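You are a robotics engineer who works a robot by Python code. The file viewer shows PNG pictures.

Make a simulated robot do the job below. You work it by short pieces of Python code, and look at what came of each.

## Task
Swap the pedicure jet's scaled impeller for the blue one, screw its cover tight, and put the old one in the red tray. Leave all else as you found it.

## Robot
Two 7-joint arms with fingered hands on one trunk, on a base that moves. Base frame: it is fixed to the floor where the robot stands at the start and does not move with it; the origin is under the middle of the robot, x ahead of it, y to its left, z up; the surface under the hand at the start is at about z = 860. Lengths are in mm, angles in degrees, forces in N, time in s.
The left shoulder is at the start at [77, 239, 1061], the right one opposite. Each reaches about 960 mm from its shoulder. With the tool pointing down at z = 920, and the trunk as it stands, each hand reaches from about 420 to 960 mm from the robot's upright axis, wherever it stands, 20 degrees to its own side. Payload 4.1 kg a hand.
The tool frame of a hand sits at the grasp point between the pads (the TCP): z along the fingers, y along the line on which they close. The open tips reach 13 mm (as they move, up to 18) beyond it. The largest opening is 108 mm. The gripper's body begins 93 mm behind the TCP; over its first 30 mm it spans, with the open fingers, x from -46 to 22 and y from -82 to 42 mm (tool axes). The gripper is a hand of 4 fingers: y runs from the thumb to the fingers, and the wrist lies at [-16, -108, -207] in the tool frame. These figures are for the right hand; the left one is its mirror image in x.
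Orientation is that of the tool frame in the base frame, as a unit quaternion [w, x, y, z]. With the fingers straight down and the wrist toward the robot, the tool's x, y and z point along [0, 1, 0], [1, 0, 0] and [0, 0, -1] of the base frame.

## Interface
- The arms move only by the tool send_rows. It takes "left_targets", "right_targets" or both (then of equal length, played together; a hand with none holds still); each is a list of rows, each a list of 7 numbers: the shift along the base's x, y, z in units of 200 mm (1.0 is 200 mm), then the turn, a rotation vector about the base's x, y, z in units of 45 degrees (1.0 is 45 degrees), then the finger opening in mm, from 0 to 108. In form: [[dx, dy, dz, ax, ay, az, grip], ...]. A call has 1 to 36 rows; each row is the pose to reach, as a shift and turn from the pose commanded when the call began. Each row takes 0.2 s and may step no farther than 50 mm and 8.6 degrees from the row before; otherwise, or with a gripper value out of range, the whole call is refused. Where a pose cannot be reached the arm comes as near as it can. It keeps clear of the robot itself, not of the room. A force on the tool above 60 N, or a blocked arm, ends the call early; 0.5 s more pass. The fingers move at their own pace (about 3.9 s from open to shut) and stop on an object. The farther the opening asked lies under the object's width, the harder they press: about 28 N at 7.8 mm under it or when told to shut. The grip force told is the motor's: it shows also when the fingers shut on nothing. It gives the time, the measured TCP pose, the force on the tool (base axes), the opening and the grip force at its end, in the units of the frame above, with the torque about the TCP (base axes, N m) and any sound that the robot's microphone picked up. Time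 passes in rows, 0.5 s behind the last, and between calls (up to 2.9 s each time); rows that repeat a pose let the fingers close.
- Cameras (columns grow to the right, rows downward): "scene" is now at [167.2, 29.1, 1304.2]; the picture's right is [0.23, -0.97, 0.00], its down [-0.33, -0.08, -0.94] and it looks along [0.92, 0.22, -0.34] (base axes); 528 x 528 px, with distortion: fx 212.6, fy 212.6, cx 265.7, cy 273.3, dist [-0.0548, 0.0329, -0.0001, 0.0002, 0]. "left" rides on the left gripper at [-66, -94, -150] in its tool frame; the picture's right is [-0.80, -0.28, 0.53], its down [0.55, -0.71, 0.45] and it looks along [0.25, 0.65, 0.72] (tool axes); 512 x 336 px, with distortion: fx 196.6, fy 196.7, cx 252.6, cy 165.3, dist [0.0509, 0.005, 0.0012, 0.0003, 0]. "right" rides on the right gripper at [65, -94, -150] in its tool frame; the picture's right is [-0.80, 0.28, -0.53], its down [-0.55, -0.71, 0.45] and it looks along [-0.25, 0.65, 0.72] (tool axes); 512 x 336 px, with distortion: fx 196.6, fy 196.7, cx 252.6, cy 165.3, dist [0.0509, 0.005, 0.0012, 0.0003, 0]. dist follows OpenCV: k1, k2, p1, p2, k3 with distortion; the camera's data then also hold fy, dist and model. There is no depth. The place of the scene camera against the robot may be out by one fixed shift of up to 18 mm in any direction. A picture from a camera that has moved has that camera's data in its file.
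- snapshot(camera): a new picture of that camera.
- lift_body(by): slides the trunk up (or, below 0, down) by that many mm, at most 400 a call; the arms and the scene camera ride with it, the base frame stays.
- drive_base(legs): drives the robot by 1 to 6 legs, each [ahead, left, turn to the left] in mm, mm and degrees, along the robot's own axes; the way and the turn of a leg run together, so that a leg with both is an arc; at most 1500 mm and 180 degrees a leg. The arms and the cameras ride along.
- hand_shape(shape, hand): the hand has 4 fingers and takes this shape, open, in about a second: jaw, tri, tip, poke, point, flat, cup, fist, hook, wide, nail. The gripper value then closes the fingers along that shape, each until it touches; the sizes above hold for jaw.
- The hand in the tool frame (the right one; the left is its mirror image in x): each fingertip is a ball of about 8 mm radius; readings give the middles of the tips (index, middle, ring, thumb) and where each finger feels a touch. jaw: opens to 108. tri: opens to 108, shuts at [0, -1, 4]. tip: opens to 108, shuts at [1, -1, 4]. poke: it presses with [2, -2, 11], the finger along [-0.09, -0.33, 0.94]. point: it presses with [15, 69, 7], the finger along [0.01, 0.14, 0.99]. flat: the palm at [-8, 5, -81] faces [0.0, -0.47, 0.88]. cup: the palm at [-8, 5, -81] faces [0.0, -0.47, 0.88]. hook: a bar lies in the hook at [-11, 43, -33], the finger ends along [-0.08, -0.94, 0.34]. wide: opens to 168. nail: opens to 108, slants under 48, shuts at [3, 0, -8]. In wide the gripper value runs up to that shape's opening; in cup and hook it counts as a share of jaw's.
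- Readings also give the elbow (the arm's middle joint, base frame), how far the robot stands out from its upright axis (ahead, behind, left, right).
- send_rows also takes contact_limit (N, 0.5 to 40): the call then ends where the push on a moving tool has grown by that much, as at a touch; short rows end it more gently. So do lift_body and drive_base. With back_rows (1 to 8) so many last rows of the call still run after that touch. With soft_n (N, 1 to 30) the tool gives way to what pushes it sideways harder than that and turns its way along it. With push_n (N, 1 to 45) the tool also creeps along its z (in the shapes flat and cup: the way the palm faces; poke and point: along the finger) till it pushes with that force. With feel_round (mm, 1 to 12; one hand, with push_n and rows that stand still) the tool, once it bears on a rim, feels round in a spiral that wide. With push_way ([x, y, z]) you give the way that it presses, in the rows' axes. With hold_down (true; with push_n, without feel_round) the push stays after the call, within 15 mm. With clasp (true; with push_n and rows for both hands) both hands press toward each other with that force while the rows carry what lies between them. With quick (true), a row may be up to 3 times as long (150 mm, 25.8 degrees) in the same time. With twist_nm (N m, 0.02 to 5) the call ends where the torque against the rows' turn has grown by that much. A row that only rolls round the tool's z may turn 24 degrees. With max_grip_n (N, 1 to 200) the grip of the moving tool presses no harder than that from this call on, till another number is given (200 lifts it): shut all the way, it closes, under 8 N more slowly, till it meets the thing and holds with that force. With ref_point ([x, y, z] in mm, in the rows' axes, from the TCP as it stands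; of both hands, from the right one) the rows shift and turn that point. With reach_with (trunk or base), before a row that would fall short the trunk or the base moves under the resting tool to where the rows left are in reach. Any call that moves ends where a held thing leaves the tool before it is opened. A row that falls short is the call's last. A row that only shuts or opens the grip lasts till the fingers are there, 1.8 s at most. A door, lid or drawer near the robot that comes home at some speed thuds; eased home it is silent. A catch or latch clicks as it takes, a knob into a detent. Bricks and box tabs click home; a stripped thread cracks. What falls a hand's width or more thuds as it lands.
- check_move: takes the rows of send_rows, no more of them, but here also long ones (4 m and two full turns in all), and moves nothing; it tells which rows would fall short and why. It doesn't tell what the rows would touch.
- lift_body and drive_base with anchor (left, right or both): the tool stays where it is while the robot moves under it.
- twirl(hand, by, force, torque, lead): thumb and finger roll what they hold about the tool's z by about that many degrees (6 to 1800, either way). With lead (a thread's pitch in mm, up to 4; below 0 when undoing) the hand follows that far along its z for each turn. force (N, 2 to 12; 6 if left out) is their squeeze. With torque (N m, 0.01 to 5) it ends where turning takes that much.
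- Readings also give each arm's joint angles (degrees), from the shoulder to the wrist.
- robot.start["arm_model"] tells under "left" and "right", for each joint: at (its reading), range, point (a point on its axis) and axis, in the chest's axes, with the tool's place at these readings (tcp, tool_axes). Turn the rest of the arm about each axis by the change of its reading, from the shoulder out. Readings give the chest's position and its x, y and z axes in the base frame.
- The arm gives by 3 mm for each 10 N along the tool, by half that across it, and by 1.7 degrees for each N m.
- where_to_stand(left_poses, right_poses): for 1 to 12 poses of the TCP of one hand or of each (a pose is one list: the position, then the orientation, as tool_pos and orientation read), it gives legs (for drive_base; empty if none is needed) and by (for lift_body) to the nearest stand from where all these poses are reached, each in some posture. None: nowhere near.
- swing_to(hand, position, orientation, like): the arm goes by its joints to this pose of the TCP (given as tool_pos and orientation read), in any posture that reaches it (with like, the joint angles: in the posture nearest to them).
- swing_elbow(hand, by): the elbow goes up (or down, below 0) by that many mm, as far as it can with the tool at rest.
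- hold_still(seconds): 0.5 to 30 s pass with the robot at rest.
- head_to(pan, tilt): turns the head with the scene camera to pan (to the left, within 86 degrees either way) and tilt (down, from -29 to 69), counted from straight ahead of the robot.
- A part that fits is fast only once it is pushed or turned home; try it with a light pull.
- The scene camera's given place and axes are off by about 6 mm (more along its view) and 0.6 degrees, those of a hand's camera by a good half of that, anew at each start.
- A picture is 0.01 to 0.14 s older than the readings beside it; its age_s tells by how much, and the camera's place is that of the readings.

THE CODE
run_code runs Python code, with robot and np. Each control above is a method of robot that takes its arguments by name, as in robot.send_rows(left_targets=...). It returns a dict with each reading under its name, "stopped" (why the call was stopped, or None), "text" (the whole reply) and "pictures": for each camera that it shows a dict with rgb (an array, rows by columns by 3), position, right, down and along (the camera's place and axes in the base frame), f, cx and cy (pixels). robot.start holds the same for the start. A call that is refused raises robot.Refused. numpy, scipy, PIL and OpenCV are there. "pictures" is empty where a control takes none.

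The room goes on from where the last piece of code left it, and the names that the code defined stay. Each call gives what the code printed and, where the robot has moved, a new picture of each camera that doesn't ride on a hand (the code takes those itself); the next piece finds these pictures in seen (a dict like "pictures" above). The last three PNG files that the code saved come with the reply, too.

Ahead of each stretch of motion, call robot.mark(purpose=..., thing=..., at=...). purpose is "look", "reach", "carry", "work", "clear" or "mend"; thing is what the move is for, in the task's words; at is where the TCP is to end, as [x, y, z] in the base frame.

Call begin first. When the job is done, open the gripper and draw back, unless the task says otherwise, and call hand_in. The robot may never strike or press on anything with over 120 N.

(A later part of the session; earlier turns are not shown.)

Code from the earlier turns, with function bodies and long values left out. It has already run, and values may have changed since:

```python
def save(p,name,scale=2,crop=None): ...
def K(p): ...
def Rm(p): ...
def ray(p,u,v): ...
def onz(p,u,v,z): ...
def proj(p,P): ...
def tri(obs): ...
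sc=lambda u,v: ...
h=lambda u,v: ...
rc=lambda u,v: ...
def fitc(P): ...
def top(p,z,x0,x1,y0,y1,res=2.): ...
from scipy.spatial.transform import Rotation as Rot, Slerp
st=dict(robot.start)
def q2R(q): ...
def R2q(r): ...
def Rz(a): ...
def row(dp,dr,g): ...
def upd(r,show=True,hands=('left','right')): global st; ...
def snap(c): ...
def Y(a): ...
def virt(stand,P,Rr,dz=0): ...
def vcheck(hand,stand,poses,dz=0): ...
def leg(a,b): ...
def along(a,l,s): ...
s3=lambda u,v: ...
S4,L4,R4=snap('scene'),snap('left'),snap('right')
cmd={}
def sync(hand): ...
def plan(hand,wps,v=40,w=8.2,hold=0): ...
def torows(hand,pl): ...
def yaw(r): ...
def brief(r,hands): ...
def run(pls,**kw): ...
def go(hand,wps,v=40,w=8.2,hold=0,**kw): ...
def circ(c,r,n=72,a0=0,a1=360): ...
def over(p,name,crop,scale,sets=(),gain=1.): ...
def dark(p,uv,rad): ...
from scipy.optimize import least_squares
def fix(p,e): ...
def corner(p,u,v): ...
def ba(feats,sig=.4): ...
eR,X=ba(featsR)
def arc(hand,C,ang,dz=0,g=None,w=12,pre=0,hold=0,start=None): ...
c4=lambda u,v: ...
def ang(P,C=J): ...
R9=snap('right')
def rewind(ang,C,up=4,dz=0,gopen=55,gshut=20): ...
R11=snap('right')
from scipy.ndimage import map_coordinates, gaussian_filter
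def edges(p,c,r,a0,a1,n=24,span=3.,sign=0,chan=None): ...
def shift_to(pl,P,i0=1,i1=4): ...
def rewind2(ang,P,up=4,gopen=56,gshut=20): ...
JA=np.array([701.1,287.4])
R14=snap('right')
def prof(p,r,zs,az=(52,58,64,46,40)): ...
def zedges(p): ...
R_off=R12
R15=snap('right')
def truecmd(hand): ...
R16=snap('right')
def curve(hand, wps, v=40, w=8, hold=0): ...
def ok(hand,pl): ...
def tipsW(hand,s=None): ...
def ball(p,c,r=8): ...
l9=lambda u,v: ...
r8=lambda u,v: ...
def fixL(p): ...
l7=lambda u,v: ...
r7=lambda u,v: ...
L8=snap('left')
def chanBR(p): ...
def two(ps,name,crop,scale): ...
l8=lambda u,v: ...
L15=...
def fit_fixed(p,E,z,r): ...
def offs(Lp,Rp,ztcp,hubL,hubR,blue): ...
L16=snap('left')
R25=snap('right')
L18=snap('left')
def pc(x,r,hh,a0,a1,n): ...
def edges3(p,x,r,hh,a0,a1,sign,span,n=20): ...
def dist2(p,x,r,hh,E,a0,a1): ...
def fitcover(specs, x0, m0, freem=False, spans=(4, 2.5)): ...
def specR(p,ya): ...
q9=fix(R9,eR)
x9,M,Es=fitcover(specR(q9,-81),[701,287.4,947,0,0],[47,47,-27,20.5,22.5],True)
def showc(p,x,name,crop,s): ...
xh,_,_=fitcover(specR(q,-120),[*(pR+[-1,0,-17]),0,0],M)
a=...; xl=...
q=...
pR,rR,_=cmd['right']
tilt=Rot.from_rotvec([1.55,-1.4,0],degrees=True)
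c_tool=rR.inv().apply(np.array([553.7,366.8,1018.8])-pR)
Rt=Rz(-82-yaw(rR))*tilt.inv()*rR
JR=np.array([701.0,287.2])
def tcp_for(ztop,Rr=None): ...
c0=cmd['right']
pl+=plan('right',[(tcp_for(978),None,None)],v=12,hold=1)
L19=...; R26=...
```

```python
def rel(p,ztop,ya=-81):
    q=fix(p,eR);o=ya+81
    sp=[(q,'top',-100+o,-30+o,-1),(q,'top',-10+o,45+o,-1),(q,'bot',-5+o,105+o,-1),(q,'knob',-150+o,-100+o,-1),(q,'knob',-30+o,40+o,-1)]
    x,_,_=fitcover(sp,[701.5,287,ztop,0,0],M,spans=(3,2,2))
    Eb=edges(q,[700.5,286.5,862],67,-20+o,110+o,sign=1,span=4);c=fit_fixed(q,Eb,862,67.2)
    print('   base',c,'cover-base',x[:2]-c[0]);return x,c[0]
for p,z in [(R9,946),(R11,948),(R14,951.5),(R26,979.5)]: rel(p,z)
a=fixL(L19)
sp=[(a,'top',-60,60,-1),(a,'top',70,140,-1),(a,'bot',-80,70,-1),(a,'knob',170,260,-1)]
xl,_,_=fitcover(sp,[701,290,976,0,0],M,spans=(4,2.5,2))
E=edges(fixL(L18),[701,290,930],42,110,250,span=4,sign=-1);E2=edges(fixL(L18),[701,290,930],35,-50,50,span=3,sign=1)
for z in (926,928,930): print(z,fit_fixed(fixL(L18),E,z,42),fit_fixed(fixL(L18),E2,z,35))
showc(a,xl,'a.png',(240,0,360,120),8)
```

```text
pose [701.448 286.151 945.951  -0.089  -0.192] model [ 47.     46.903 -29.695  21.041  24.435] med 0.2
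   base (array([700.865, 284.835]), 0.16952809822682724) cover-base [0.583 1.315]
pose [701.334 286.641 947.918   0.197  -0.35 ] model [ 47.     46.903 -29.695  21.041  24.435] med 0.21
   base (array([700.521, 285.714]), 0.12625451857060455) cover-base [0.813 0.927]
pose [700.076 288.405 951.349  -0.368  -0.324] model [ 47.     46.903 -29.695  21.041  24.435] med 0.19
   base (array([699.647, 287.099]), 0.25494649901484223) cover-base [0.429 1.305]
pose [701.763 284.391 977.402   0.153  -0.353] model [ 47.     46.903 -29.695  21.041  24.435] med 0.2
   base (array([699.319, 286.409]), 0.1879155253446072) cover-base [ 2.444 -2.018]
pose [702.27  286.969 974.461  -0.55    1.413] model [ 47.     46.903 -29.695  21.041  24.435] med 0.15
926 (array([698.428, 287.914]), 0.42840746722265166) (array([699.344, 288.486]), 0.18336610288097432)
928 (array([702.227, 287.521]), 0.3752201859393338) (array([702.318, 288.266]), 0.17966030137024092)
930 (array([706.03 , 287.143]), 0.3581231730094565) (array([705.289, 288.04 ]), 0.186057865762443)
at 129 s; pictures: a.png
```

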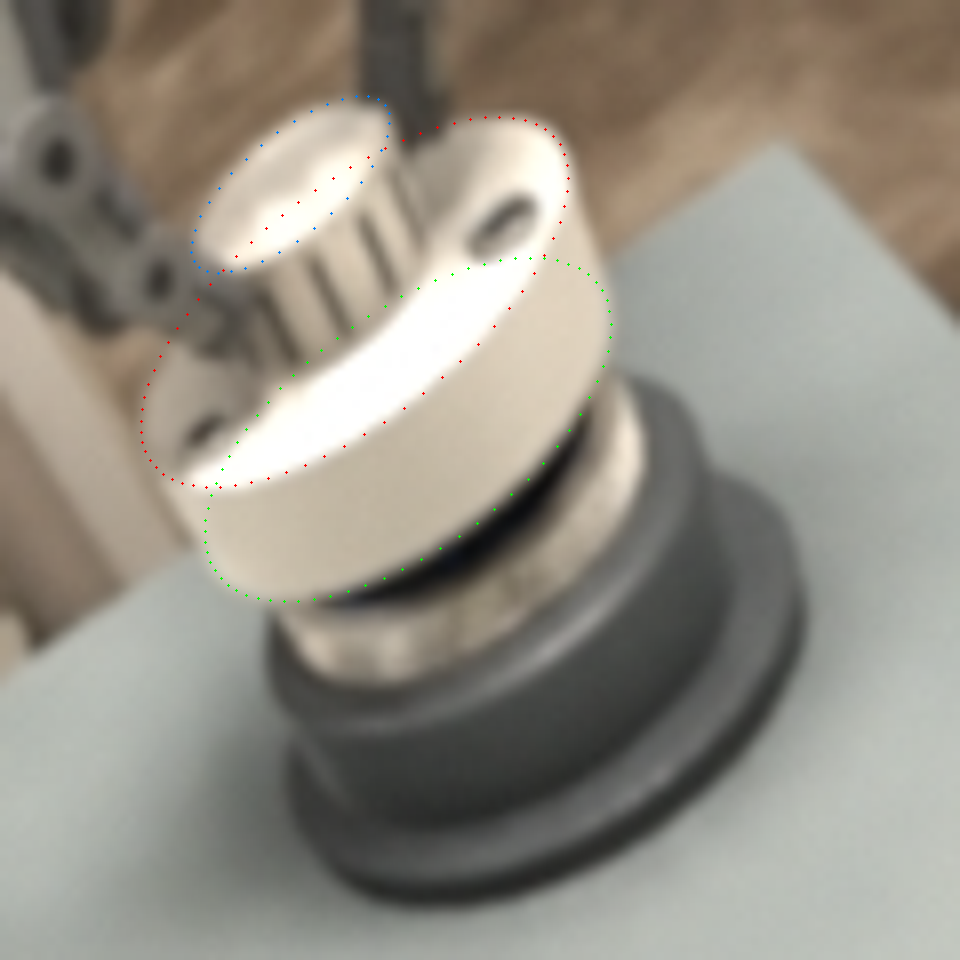

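```python
sync('right');p=cmd['right'][0]+[-1.7,1.8,0]
r=go('right',[(p+[0,0,-6],None,None,4),([p[0],p[1],966],None,None,2.5)],contact_limit=5)
R27=snap('right');L20=snap('left');S14=snap('scene')
rel(R27,st['right_tool_pos'][2]-19.7);print(zedges(S14))
save(R27,'a.png',4,(110,110,330,336));save(L20,'b.png',8,(240,0,360,120))
```

```text
right pos [699.8, 289.8, 973.4] yaw -81.8 z [ 0.    -0.034 -0.999] F [0.5, 0.6, 0.5] T [-0.07, -0.01, -0.01] gap 29.2 gf 27.9
  tips [[11.1, 22.9, 4.4], [-9.1, 24.3, 3.7], [-27.0, -5.6, -70.6], [-1.1, -24.5, 1.2]] q [82.5, 38.4, -68.5, 93.9, -103.1, 55.6, -160.0] elbow [502.7, 694.7, 1174.7]
  t 132.2 stopped stopped in row 12 (right hand): the force on the tool changed by as much as was asked; the commanded pose now lies on the row's line, as far along as the tool got {'right_touch': [[8.3, 20.6, 3.8], [-6.5, 19.9, 4.1], None, [-0.4, -20.8, 1.8]], "right joints allow a turn about the tool's z of": [360.0, 0.0], 'stopped in row 12 (right hand)': "the force on the tool changed by as much as was asked; the commanded pose now lies on the row's line, as far along as the tool got"}
pose [699.322 289.307 952.058  -0.434  -0.297] model [ 47.     46.903 -29.695  21.041  24.435] med 0.13
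   base (array([698.704, 287.993]), 0.16558277303357727) cover-base [0.619 1.314]
[(np.float64(857.5), -12), (np.float64(867.9), 11), (np.float64(874.7), -3), (np.float64(886.1), -5), (np.float64(920.1), 12), (np.float64(926.0), -12), (np.float64(934.7), 15), (np.float64(964.2), 14), (np.float64(969.3), -15), (np.float64(974.0), -7)]
at 132 s; pictures: scene, a.png, b.png
```

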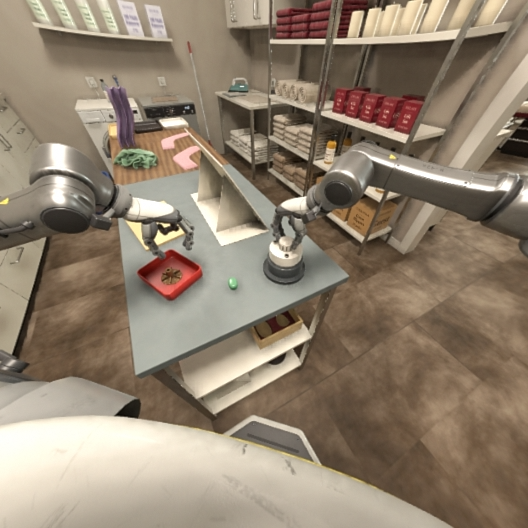

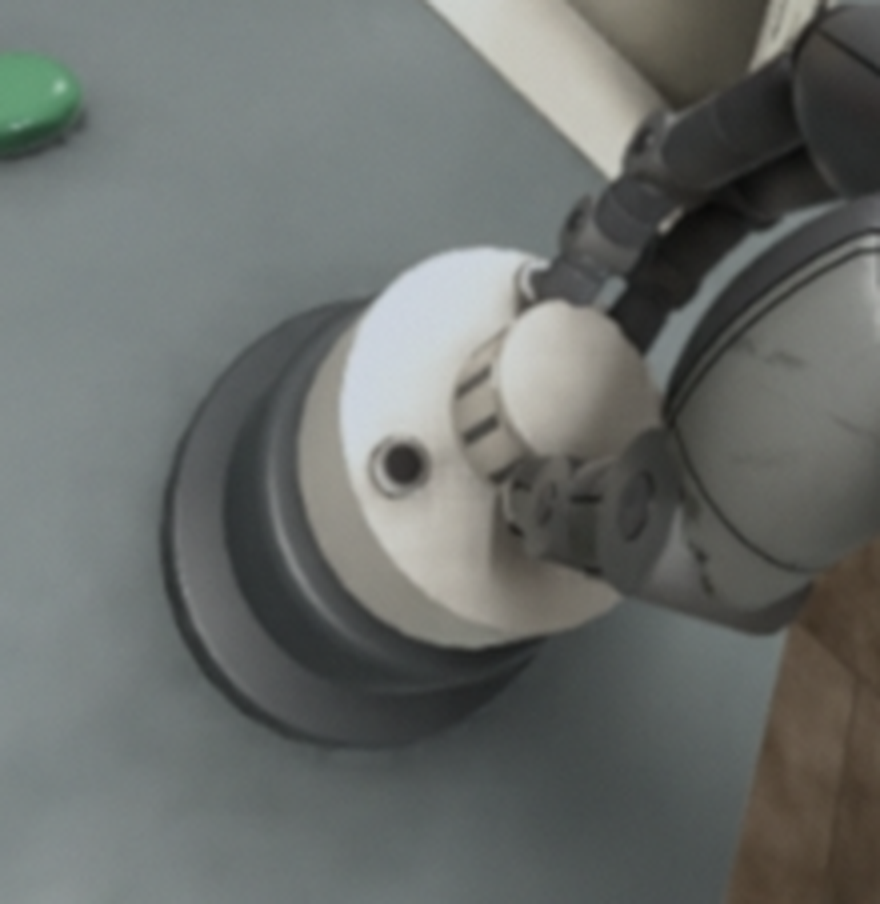

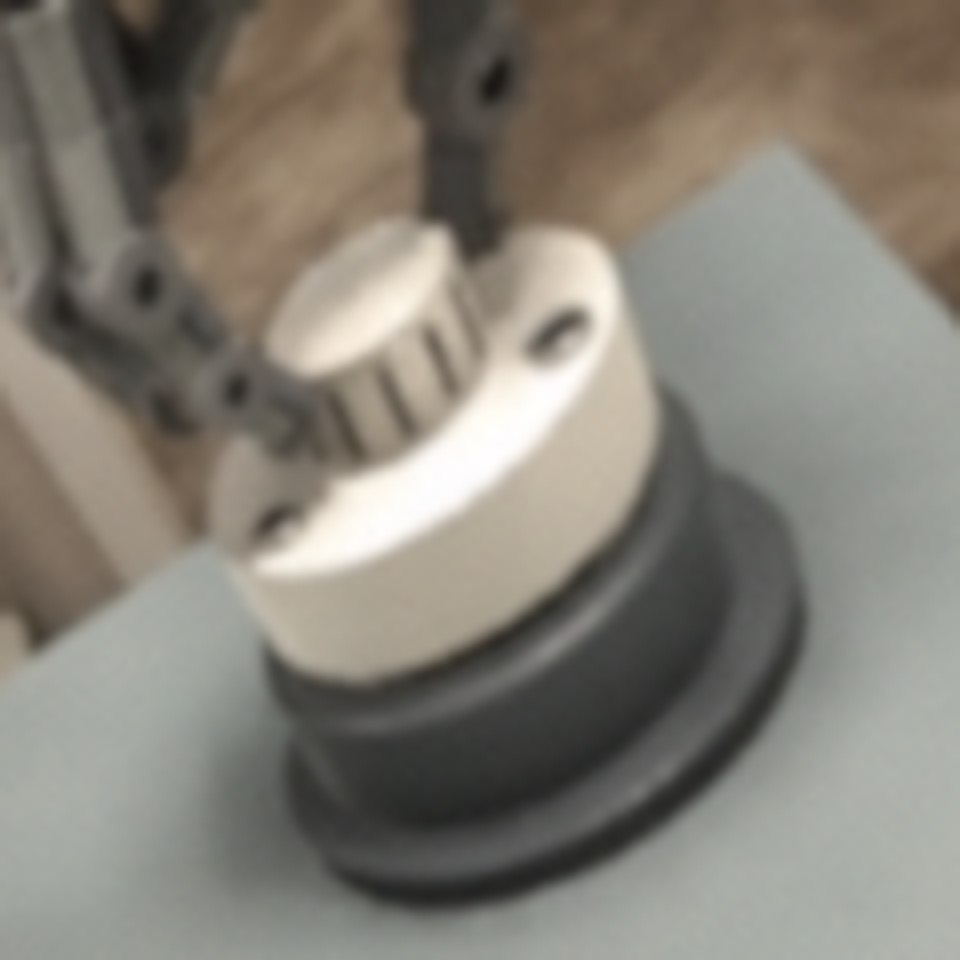

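```python
C=np.array([700.8,288.3]);p,r_,g=cmd['right']
s0=(p+[0,0,-1],r_,g)
pl=[s0]+arc('right',C,-172,dz=-2.2,w=8.3,hold=2,start=s0)
if ok('right',pl):
    robot.mark(purpose='work',thing="the jet's cover: screw tight",at=[*JA,962])
    r=run({'right':pl},twist_nm=0.35)
    R28=snap('right');S15=snap('scene');print(zedges(S15));save(R28,'a.png',4,(110,110,330,336));save(snap('left'),'b.png',8,(240,0,360,120))
```

```text
right pos [700.4, 289.0, 971.4] yaw 106.0 z [-0.007  0.037 -0.999] F [-5.6, 2.2, 4.6] T [0.05, 0.01, 0.09] gap 30.1 gf 27.7
  tips [[11.9, 24.0, 4.5], [-9.1, 24.3, 3.7], [-27.0, -5.6, -70.6], [-1.0, -23.6, 0.9]] q [107.0, 2.2, -107.7, 37.1, -61.4, 115.2, -15.7] elbow [702.9, 508.9, 1240.8]
  t 137.5 stopped None {'left_mean force': [0.14, 0.03, 0.21], 'right_mean force': [-5.69, 1.88, 4.09], 'right_touch': [[8.4, 19.9, 4.5], [-6.7, 20.5, 4.6], None, [-0.9, -19.2, 1.4]], "right joints allow a turn about the tool's z of": [220.0, -170.0]}
[(np.float64(857.5), -12), (np.float64(868.6), 12), (np.float64(875.4), -4), (np.float64(886.4), -6), (np.float64(920.3), 15), (np.float64(926.2), -17), (np.float64(933.9), 17), (np.float64(962.4), 12)]
at 138 s; pictures: scene, a.png, b.png
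```

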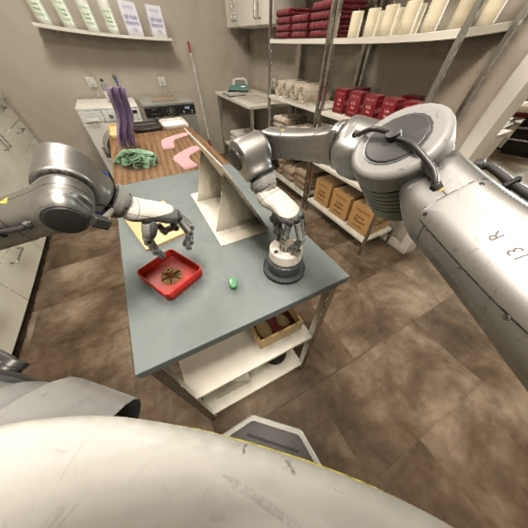

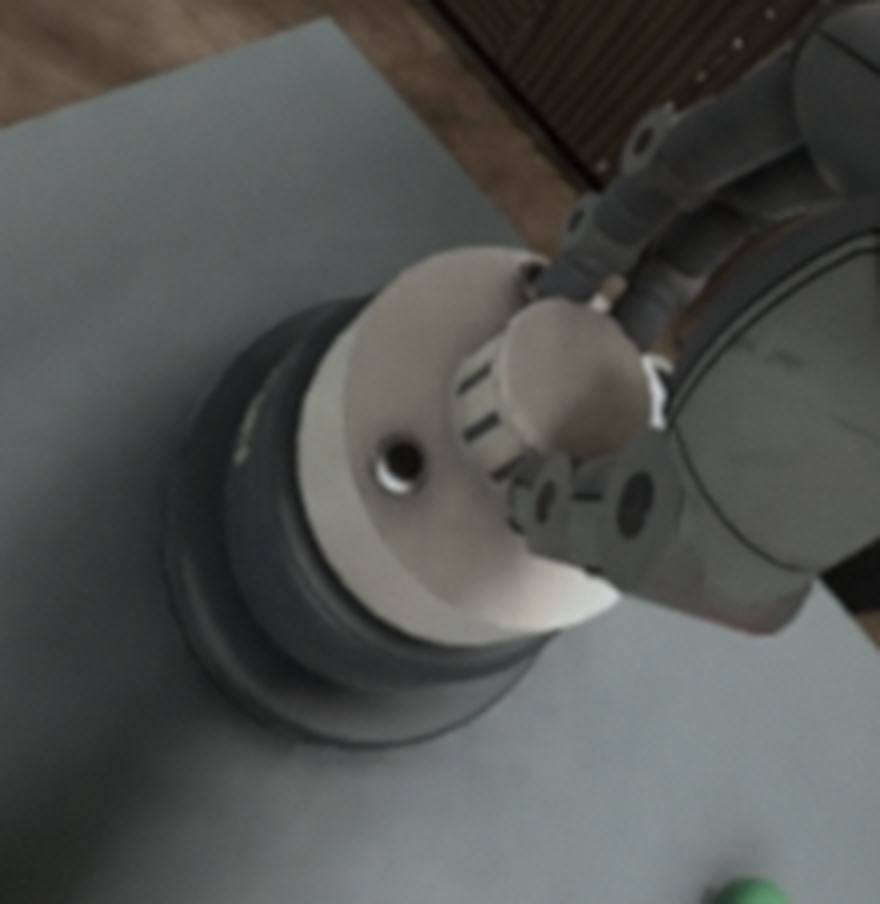

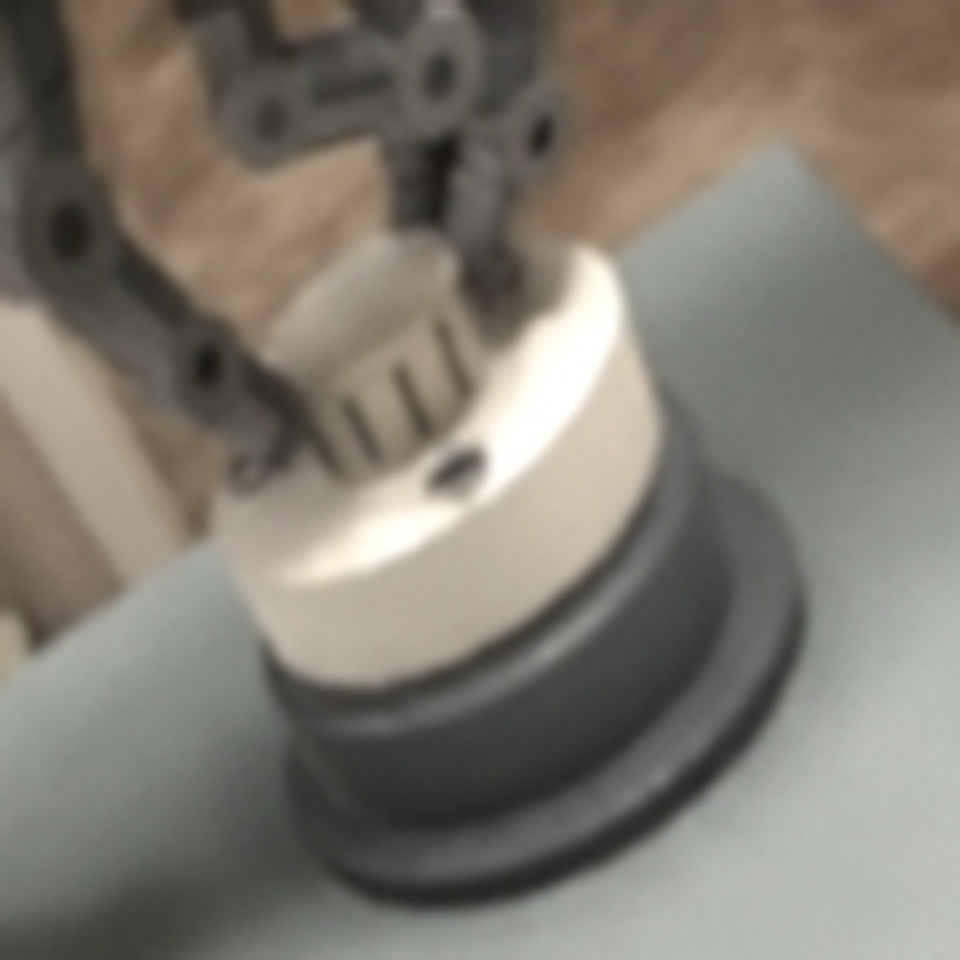

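```python
def regrip(P,ya=-84,up=4,gopen=56,gshut=20):
    cmd['right'][0]=truecmd('right')
    p,r_,g=cmd['right'];P=np.array(P,float);y0=yaw(r_);a=(ya-y0)%360
    U=np.array([P[0],P[1],P[2]+up])
    pl=[(p,r_,gopen),(U,Y(y0+7),gopen)]
    pl+=arc('right',U,a-15,w=20,start=pl[-1]);e=Y(ya)
    return pl+[(P,e,gopen),(P,e,gopen),(P,e,gshut)]
def stroke(z,tw,ang=-165):
    pl=regrip([702.0,288.5,z])
    if not ok('right',pl): return
    r=run({'right':pl})
    if r['stopped']: return r
    sync('right')
    r=run({'right':arc('right',JA,ang,dz=-2.3,w=12,hold=2)},twist_nm=tw)
    print(zedges(snap('scene'))[-3:]);return r
r=stroke(968,0.4)
```

```text
right pos [700.9, 289.1, 966.9] yaw -83.9 z [ 0.    -0.002 -1.   ] F [-1.7, 1.0, 0.5] T [0.07, -0.03, -0.03] gap 30.4 gf 28.0
  tips [[9.6, 22.3, 4.4], [-8.9, 23.0, 4.0], [-27.1, -7.4, -66.2], [-1.7, -27.3, 3.9]] q [102.8, 39.1, -97.5, 92.7, -88.2, 35.6, -154.4] elbow [528.3, 677.9, 1292.7]
  t 143.7 stopped None {'left_mean force': [0.1, 0.07, 0.37], 'right_mean force': [-0.32, 0.18, 0.27], 'right_touch': [[7.7, 17.8, 4.9], [-7.3, 17.5, 4.3], None, [-0.6, -21.7, 3.0]], "right joints allow a turn about the tool's z of": [360.0, 0.0]}
right pos [700.3, 288.7, 966.1] yaw 111.0 z [-0.007  0.007 -1.   ] F [-8.7, 9.2, -0.1] T [0.13, 0.1, 0.06] gap 28.5 gf 28.0
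  tips [[10.3, 24.7, 5.1], [-9.4, 24.5, 5.0], [-27.0, -4.4, -71.2], [-2.3, -24.0, 3.3]] q [107.6, 3.7, -106.9, 41.9, -63.5, 111.6, -17.2] elbow [692.9, 513.8, 1250.2]
  t 147.3 stopped None {'left_mean force': [-0.42, -0.17, 0.2], 'right_mean force': [-7.35, 9.15, 0.23], 'right_touch': [[8.9, 20.6, 5.0], [-6.8, 21.3, 4.2], None, [0.5, -19.1, 2.8]], "right joints allow a turn about the tool's z of": [210.0, -170.0]}
[(np.float64(926.1), -18), (np.float64(933.0), 16), (np.float64(960.2), 13)]
at 147 s; pictures: scene
```

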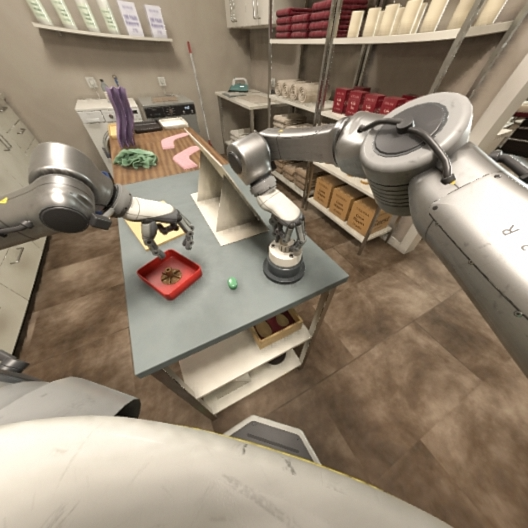

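```python
def stroke(z,tw,C,ang=-165,w=12,dz=-2.3):
    pl=regrip([701.5,289.0,z])
    if not ok('right',pl): return
    r=run({'right':pl})
    if r['stopped']: return r
    sync('right')
    r=run({'right':arc('right',C,ang,dz=dz,w=w,hold=2)},twist_nm=tw)
    print(zedges(snap('scene'))[-3:]);return r
C=np.array([699.8,289.0])
r=stroke(966,0.4,C)
if not r['stopped']:
    C=C+np.array(r['right_mean force'][:2])*0.15;print(C)
    r=stroke(964,0.4,C,w=10)
R29=snap('right');save(R29,'a.png',4,(110,110,330,336))
```

```text
right pos [700.5, 289.2, 964.5] yaw -84.4 z [-0.002  0.004 -1.   ] F [0.0, 1.7, 0.5] T [0.1, 0.02, -0.06] gap 31.7 gf 27.4
  tips [[9.9, 22.5, 3.1], [-10.1, 23.1, 3.9], [-27.0, -7.5, -65.8], [-2.6, -26.7, 2.7]] q [102.8, 38.9, -97.6, 92.6, -88.6, 35.9, -153.7] elbow [531.0, 672.6, 1291.7]
  t 153.9 stopped None {'left_mean force': [-0.01, 0.13, -0.06], 'right_mean force': [-0.06, 1.1, 0.21], 'right_touch': [[8.2, 17.7, 4.0], [-8.2, 19.0, 3.6], None, [-1.8, -21.3, 2.5]], "right joints allow a turn about the tool's z of": [360.0, 0.0]}
right pos [698.8, 288.5, 963.2] yaw 110.7 z [ 0.003  0.007 -1.   ] F [-3.4, 0.8, 0.3] T [0.0, 0.04, 0.12] gap 29.4 gf 28.2
  tips [[8.6, 23.4, 3.8], [-10.2, 24.0, 4.0], [-26.8, -3.8, -71.1], [-1.5, -25.0, 2.6]] q [107.7, 4.5, -107.3, 43.1, -62.7, 110.8, -17.0] elbow [688.2, 518.4, 1250.6]
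  t 157.6 stopped None {'left_mean force': [0.03, -0.32, -0.08], 'right_mean force': [-2.93, 1.51, -0.06], 'right_touch': [[7.0, 18.9, 4.1], [-7.9, 20.2, 3.5], None, [-2.1, -18.9, 3.4]], "right joints allow a turn about the tool's z of": [210.0, -170.0]}
[(np.float64(931.8), 15), (np.float64(959.0), 11), (np.float64(968.5), -5)]
[699.361 289.226]
right pos [698.9, 290.1, 964.6] yaw -83.6 z [ 0.    -0.004 -1.   ] F [-2.2, 0.8, -0.2] T [0.01, 0.0, 0.03] gap 30.5 gf 28.2
  tips [[9.7, 22.7, 4.2], [-9.1, 23.6, 4.0], [-26.8, -8.0, -64.7], [-1.8, -25.7, 2.6]] q [103.7, 39.0, -99.1, 92.8, -87.5, 34.3, -154.6] elbow [531.2, 672.3, 1294.7]
  t 162.9 stopped None {'left_mean force': [-0.11, -0.22, 0.01], 'right_mean force': [-0.28, 0.05, 0.12], 'right_touch': [[9.7, 19.5, 4.0], [-7.8, 19.2, 4.6], None, [-0.6, -20.9, 2.8]], "right joints allow a turn about the tool's z of": [360.0, 0.0]}
right pos [699.9, 289.4, 963.2] yaw 111.1 z [-0.003  0.006 -1.   ] F [-4.5, 6.1, 1.5] T [0.05, 0.02, 0.05] gap 29.1 gf 27.9
  tips [[10.3, 24.1, 5.3], [-9.1, 23.6, 4.0], [-27.5, -4.3, -71.6], [-1.8, -24.8, 2.9]] q [107.7, 3.9, -107.7, 42.5, -62.7, 110.8, -17.5] elbow [694.8, 513.6, 1249.4]
  t 167.2 stopped None {'left_mean force': [-0.03, -0.08, 0.22], 'right_mean force': [-3.79, 6.82, 1.4], 'right_touch': [[9.0, 19.7, 4.0], [-7.5, 20.9, 4.1], None, [-0.1, -19.9, 2.6]], "right joints allow a turn about the tool's z of": [210.0, -170.0]}
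[(np.float64(930.8), 11), (np.float64(956.6), 11), (np.float64(973.7), -5)]
at 167 s; pictures: scene, a.png
```

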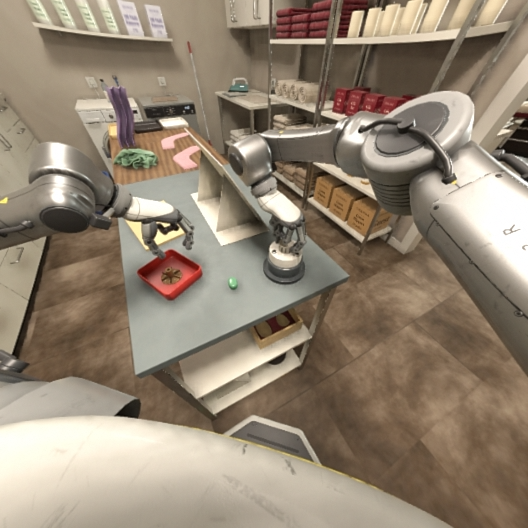

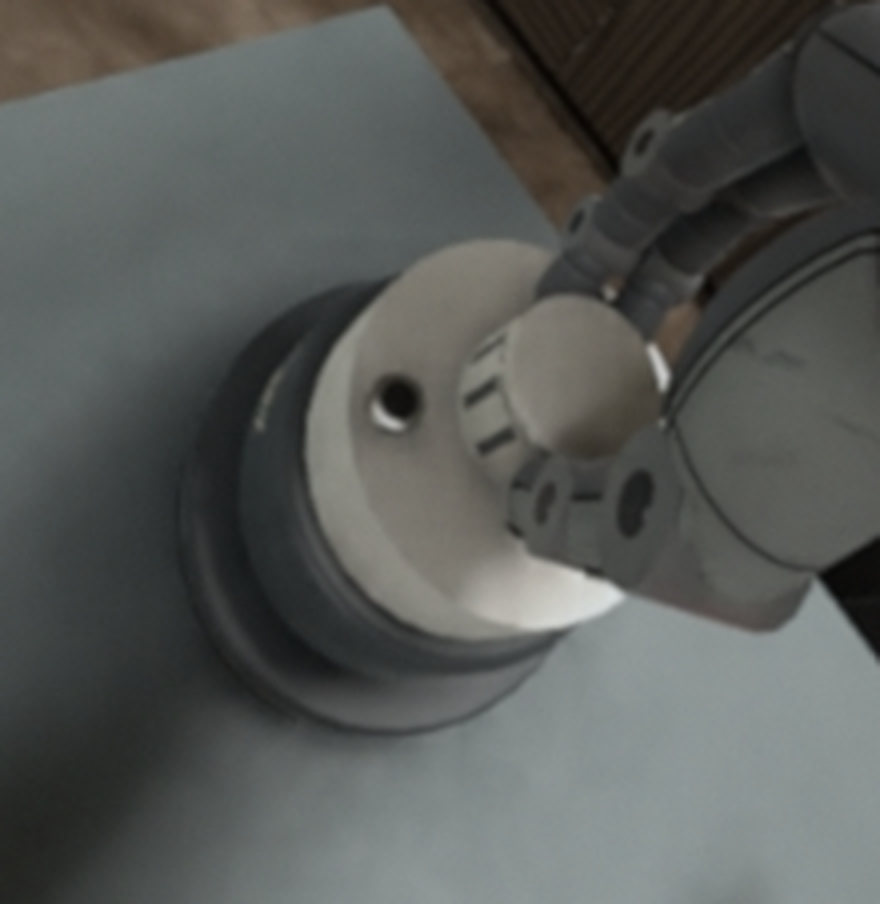

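```python
C=np.array([699.3,289.5])
r=run({'right':regrip([701.2,289.5,962.5])})
sync('right');R30=snap('right');y30=yaw(q2R(st['right_orientation']))
r=run({'right':arc('right',C,-110,dz=-1.3,w=4,hold=2)},twist_nm=0.6)
print(r['text'][-400:]);print(zedges(snap('scene'))[-3:])
R31=snap('right');two([R30,R31],'a.png',(150,150,300,300),4)
```

```text
right pos [699.8, 289.6, 962.9] yaw -84.3 z [-0.     0.004 -1.   ] F [-0.3, 2.5, 0.3] T [0.06, 0.02, -0.02] gap 31.4 gf 27.8
  tips [[10.0, 22.0, 3.8], [-10.3, 23.0, 4.1], [-27.2, -6.7, -66.9], [-2.7, -25.8, 2.8]] q [103.6, 38.7, -99.2, 92.4, -87.6, 34.5, -154.1] elbow [532.9, 674.0, 1298.3]
  t 172.8 stopped None {'left_mean force': [0.12, -0.07, -0.06], 'right_mean force': [-0.11, 1.05, 0.04], 'right_touch': [[7.0, 17.9, 4.2], [-8.1, 18.0, 3.6], None, [-1.9, -21.3, 2.7]], "right joints allow a turn about the tool's z of": [360.0, 0.0]}
right pos [699.9, 288.1, 960.8] yaw -148.4 z [-0.002  0.001 -1.   ] F [0.2, -2.8, -0.3] T [0.02, 0.03, 0.31] gap 31.0 gf 28.2
  tips [[10.6, 21.7, 4.3], [-8.6, 24.1, 3.7], [-27.0, -5.4, -71.0], [-2.7, -25.8, 2.8]] q [116.7, 23.5, -105.4, 91.3, -100.5, 67.1, -72.7] elbow [627.1, 592.9, 1350.6]
  t 178.8 stopped stopped in row 18 (right hand): the torque grew by the amount asked; the commanded pose is now the measured one {'right_touch': [[8.9, 18.3, 3.6], [-6.4, 18.9, 4.1], None, [-0.8, -21.2, 1.7]], "right joints allow a turn about the tool's z of": [310.0, -70.0], 'stopped in row 18 (right hand)': 'the torque grew by the amount asked; the commanded pose is now the measured one'}
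ravel left (down, up): [-666.0, 274.0]
robot x, y, heading: [1079.6, 749.1, -136.8]
stands out: [653.0, 289.0, 698.0, 300.0]
chest position: [1076.4, 744.9, 1159.8]
chest axes: [[-0.7307, -0.6827, -0.0038], [0.6827, -0.7307, -0.0024], [-0.0011, -0.0043, 1.0]]
head pan, tilt: [15.1, 48.0]
stopped in row 18 (right hand): the torque grew by the amount asked; the commanded pose is now the measured one
[(np.float64(960.5), -5), (np.float64(967.2), -9), (np.float64(973.8), 9)]
at 179 s; pictures: scene, a.png
```

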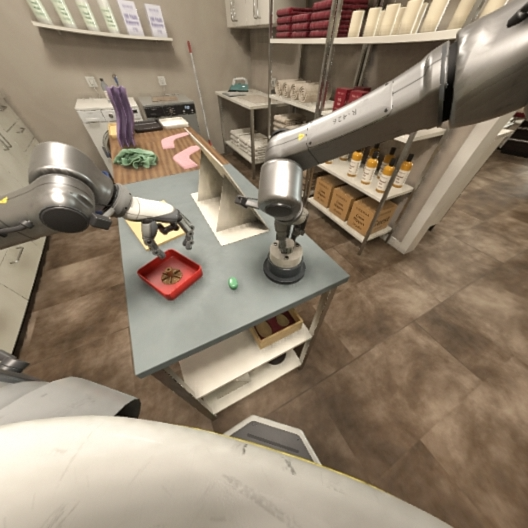

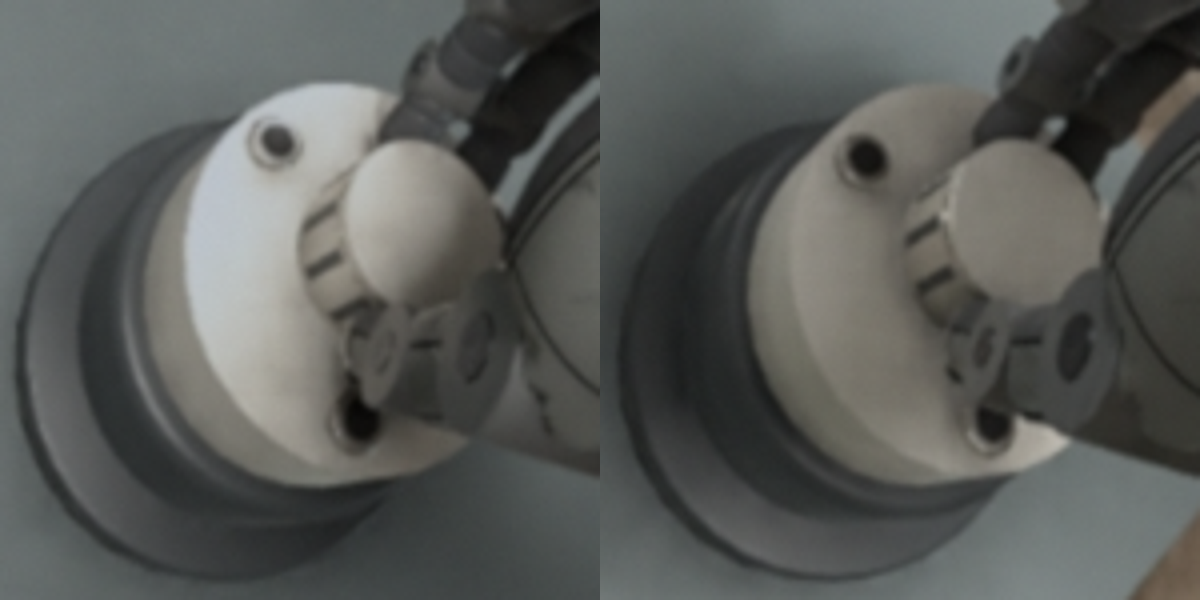

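```python
def noz(p,uv,ztop,ya):
    q=fix(p,eR);o=ya+81
    sp=[(q,'top',-100+o,-30+o,-1),(q,'bot',-5+o,105+o,-1),(q,'knob',-150+o,-100+o,-1)]
    x,_,_=fitcover(sp,[699.8,289,ztop,0,0],M,spans=(3,2,2))
    P=onz(q,*dark(p,uv,7),x[2]+3.5);return ang(P,x[:2]),round(float(np.linalg.norm(P[:2]-x[:2])),1)
print('start of thread',noz(R27,c4(404,464),952,-82))
print('R28',noz(R28,c4(402,461),950,106))
print('R29',noz(R29,c4(399,397),945,111))
print('R30',noz(R30,(150+277/4,150+140/4),945,-84))
print('R31',noz(R31,(150+267/4,150+156/4),944,-148))
```

```text
pose [698.732 289.573 952.056  -1.023  -1.523] model [ 47.     46.903 -29.695  21.041  24.435] med 0.17
start of thread (55.2, 36.2)
pose [700.87  287.202 952.014  -1.517   3.949] model [ 47.     46.903 -29.695  21.041  24.435] med 0.28
R28 (-118.7, 37.1)
pose [698.732 288.503 946.93   -4.979   0.543] model [ 47.     46.903 -29.695  21.041  24.435] med 0.2
R29 (-130.4, 37.7)
pose [699.952 287.879 944.216   0.178   0.414] model [ 47.     46.903 -29.695  21.041  24.435] med 0.16
R30 (-10.9, 36.4)
pose [697.834 287.681 942.701  -0.711  -1.726] model [ 47.     46.903 -29.695  21.041  24.435] med 0.3
R31 (-65.8, 36.8)
at 179 s; pictures: none, as the robot has not moved
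```

```python
r=run({'right':arc('right',C,-16,dz=0,w=1.6,hold=2)},twist_nm=0.5)
R32=snap('right');two([R31,R32],'a.png',(150,150,300,300),4)
for p in (R31,R32):
    q=fix(p,eR);uv=proj(q,[699.3+37*np.cos(np.radians(-67)),288+37*np.sin(np.radians(-67)),947])[0];P1=onz(q,*dark(p,uv,8),947)
    Eb=edges(q,[699,288,862],67,-87,43,sign=1,span=4);c=fit_fixed(q,Eb,862,67.2)
    print(P1,c,ang(P1,c[0]))
```

```text
right pos [700.4, 287.4, 962.0] yaw -164.7 z [-0.007 -0.002 -1.   ] F [2.3, -5.5, 0.3] T [-0.03, 0.03, 0.48] gap 29.9 gf 27.6
  tips [[9.9, 21.2, 4.3], [-7.5, 23.6, 4.3], [-27.0, -5.4, -71.0], [-2.7, -25.8, 2.8]] q [117.0, 19.4, -105.7, 85.6, -94.8, 75.6, -62.8] elbow [647.6, 573.6, 1342.6]
  t 183.3 stopped None {'left_mean force': [0.08, 0.09, -0.22], 'right_mean force': [1.89, -5.54, -0.05], 'right_touch': [[8.5, 17.6, 3.8], [-7.7, 20.0, 4.3], None, [-2.2, -20.8, 2.7]], "right joints allow a turn about the tool's z of": [290.0, -90.0]}
[713.399 254.233 947.   ] (array([697.22 , 287.496]), 0.16006851082959628) -64.1
[714.26  255.238 947.   ] (array([697.988, 287.17 ]), 0.42965958126400494) -63.0
at 183 s; pictures: scene, a.png
```

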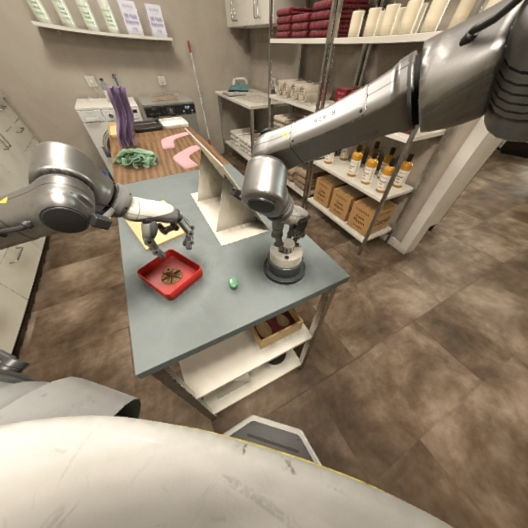

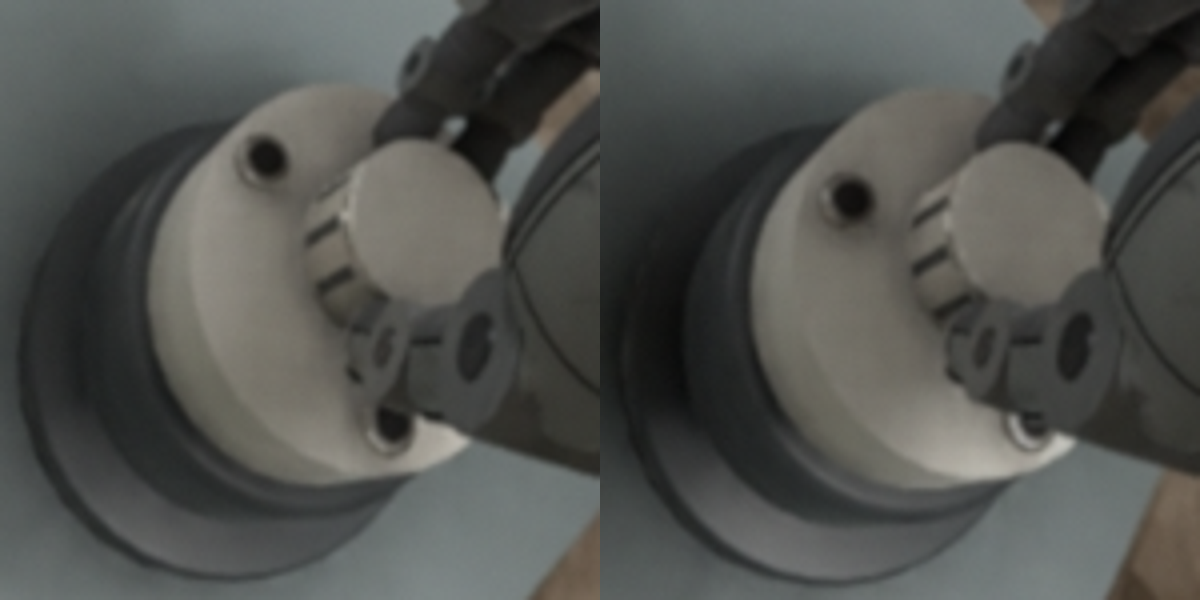

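```python
sync('right');sync('left');p=cmd['right'][0]
plr=plan('right',[(None,None,58),(p+[0,0,12],None,60),(p+[0,0,45],None,66),([680,335,1110],Y(-150),90)],v=28)
pll=[tuple(cmd['left'])]*2+plan('left',[([1005,150,1090],Y(-160),80)],v=24)
if ok('right',plr) and ok('left',pll):
    robot.mark(purpose='clear',thing="the jet's cover",at=[680,335,1110])
    r=run({'right':plr,'left':pll})
S16=snap('scene');R33=snap('right');L21=snap('left')
print(zedges(S4));print(zedges(S16))
two([S4,S16],'a.png',(110,130,350,320),3);save(R33,'b.png',2);save(L21,'c.png',2)
```

```text
right pos [679.2, 336.8, 1110.6] yaw -150.4 z [ 0.001  0.002 -1.   ] F [-0.9, -0.5, -0.8] T [0.02, -0.01, 0.0] gap 92.1 gf 0.1
  tips [[10.5, 51.5, 4.9], [-8.5, 53.2, 3.8], [-27.0, -8.4, -60.2], [-6.1, -52.6, 3.0]] q [125.2, 38.1, -98.0, 96.0, -90.2, 76.2, -84.0] elbow [606.8, 680.4, 1423.7]
left pos [1004.5, 153.9, 1089.0] yaw -160.0 z [ 0.003  0.    -1.   ] F [0.2, -0.5, -0.6] T [-0.03, 0.0, 0.01] gap 79.8 gf 0.1
  tips [[-9.8, 48.0, 4.3], [9.6, 46.2, 4.4], [27.6, -7.3, -59.5], [5.0, -47.4, 3.1]] q [1.4, 89.0, 25.5, 138.0, 92.7, -75.6, 27.8] elbow [1430.2, 223.5, 1165.9]
  t 188.6 stopped None {"left joints allow a turn about the tool's z of": [210.0, -30.0], "right joints allow a turn about the tool's z of": [300.0, -70.0]}
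[(np.float64(857.1), -12), (np.float64(868.2), 11), (np.float64(875.3), -4), (np.float64(886.3), -6), (np.float64(920.3), 20), (np.float64(925.7), -11), (np.float64(930.4), 10), (np.float64(956.3), 12)]
[(np.float64(857.3), -11), (np.float64(868.3), 10), (np.float64(874.7), -5), (np.float64(886.3), -5), (np.float64(920.6), 16), (np.float64(925.8), -9), (np.float64(930.5), 8), (np.float64(955.6), 9), (np.float64(960.6), -6), (np.float64(967.3), -14), (np.float64(973.8), 15)]
at 189 s; pictures: scene, a.png, b.png, c.png
```

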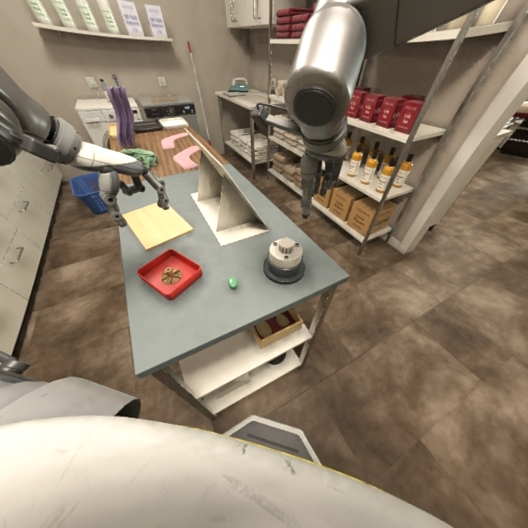

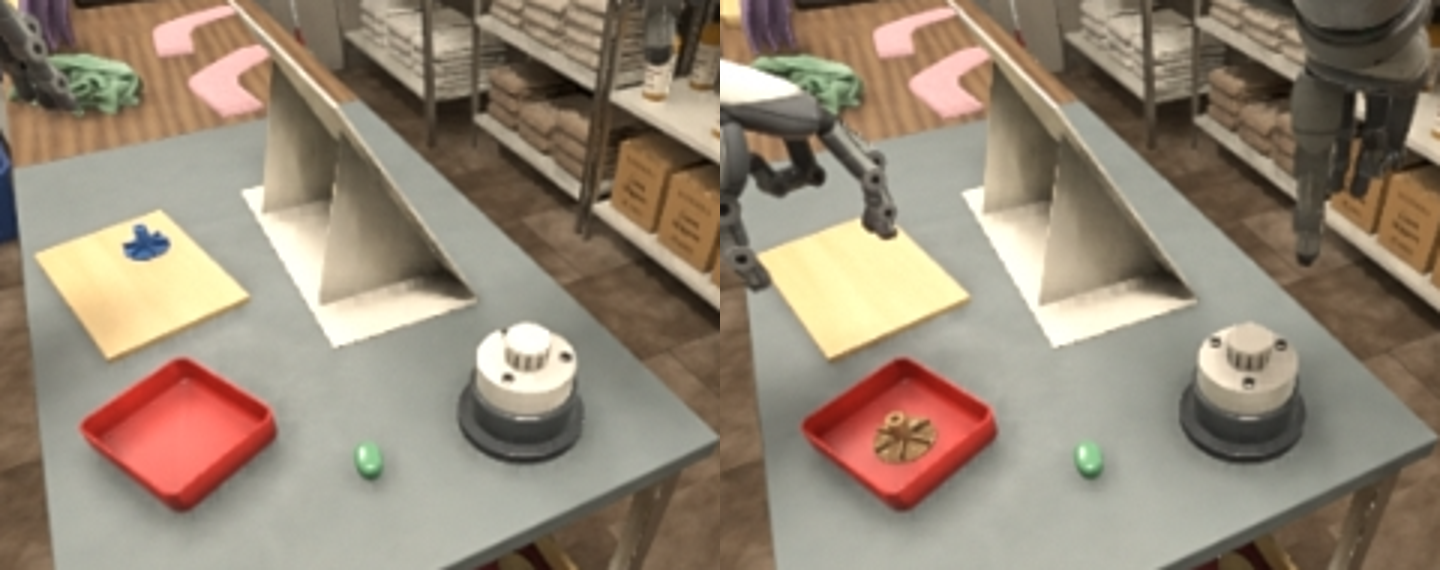

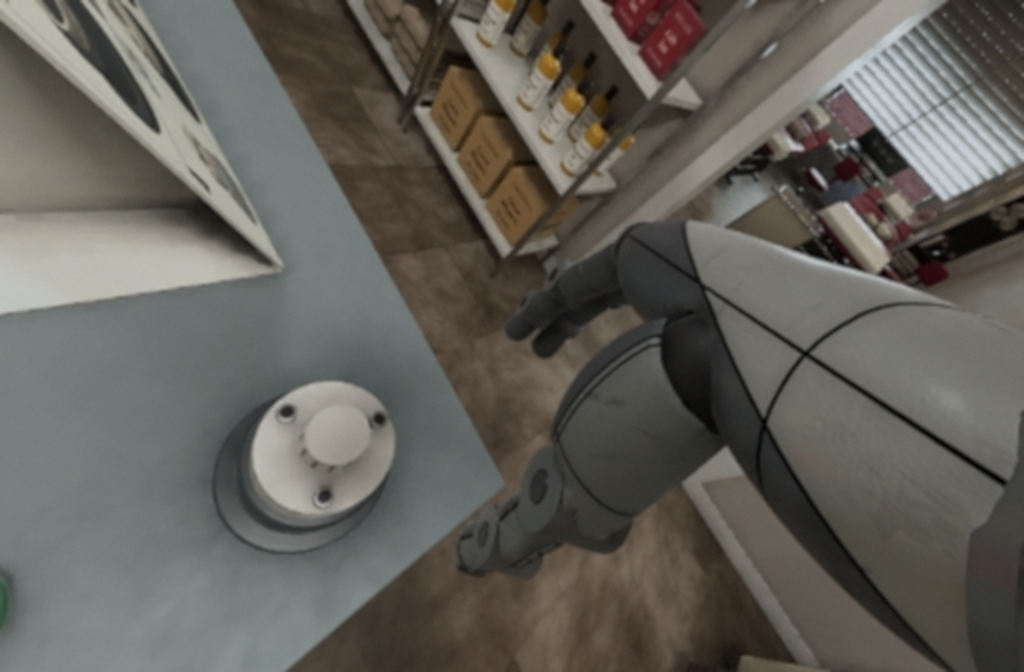

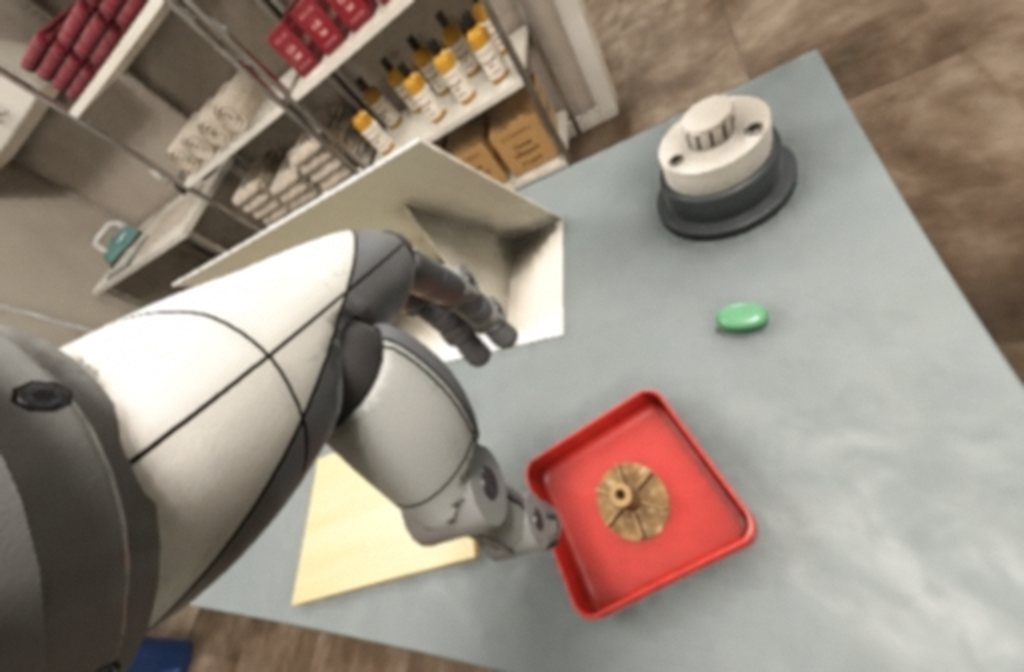

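Request:
hand_in()

```text
Handed in.
```

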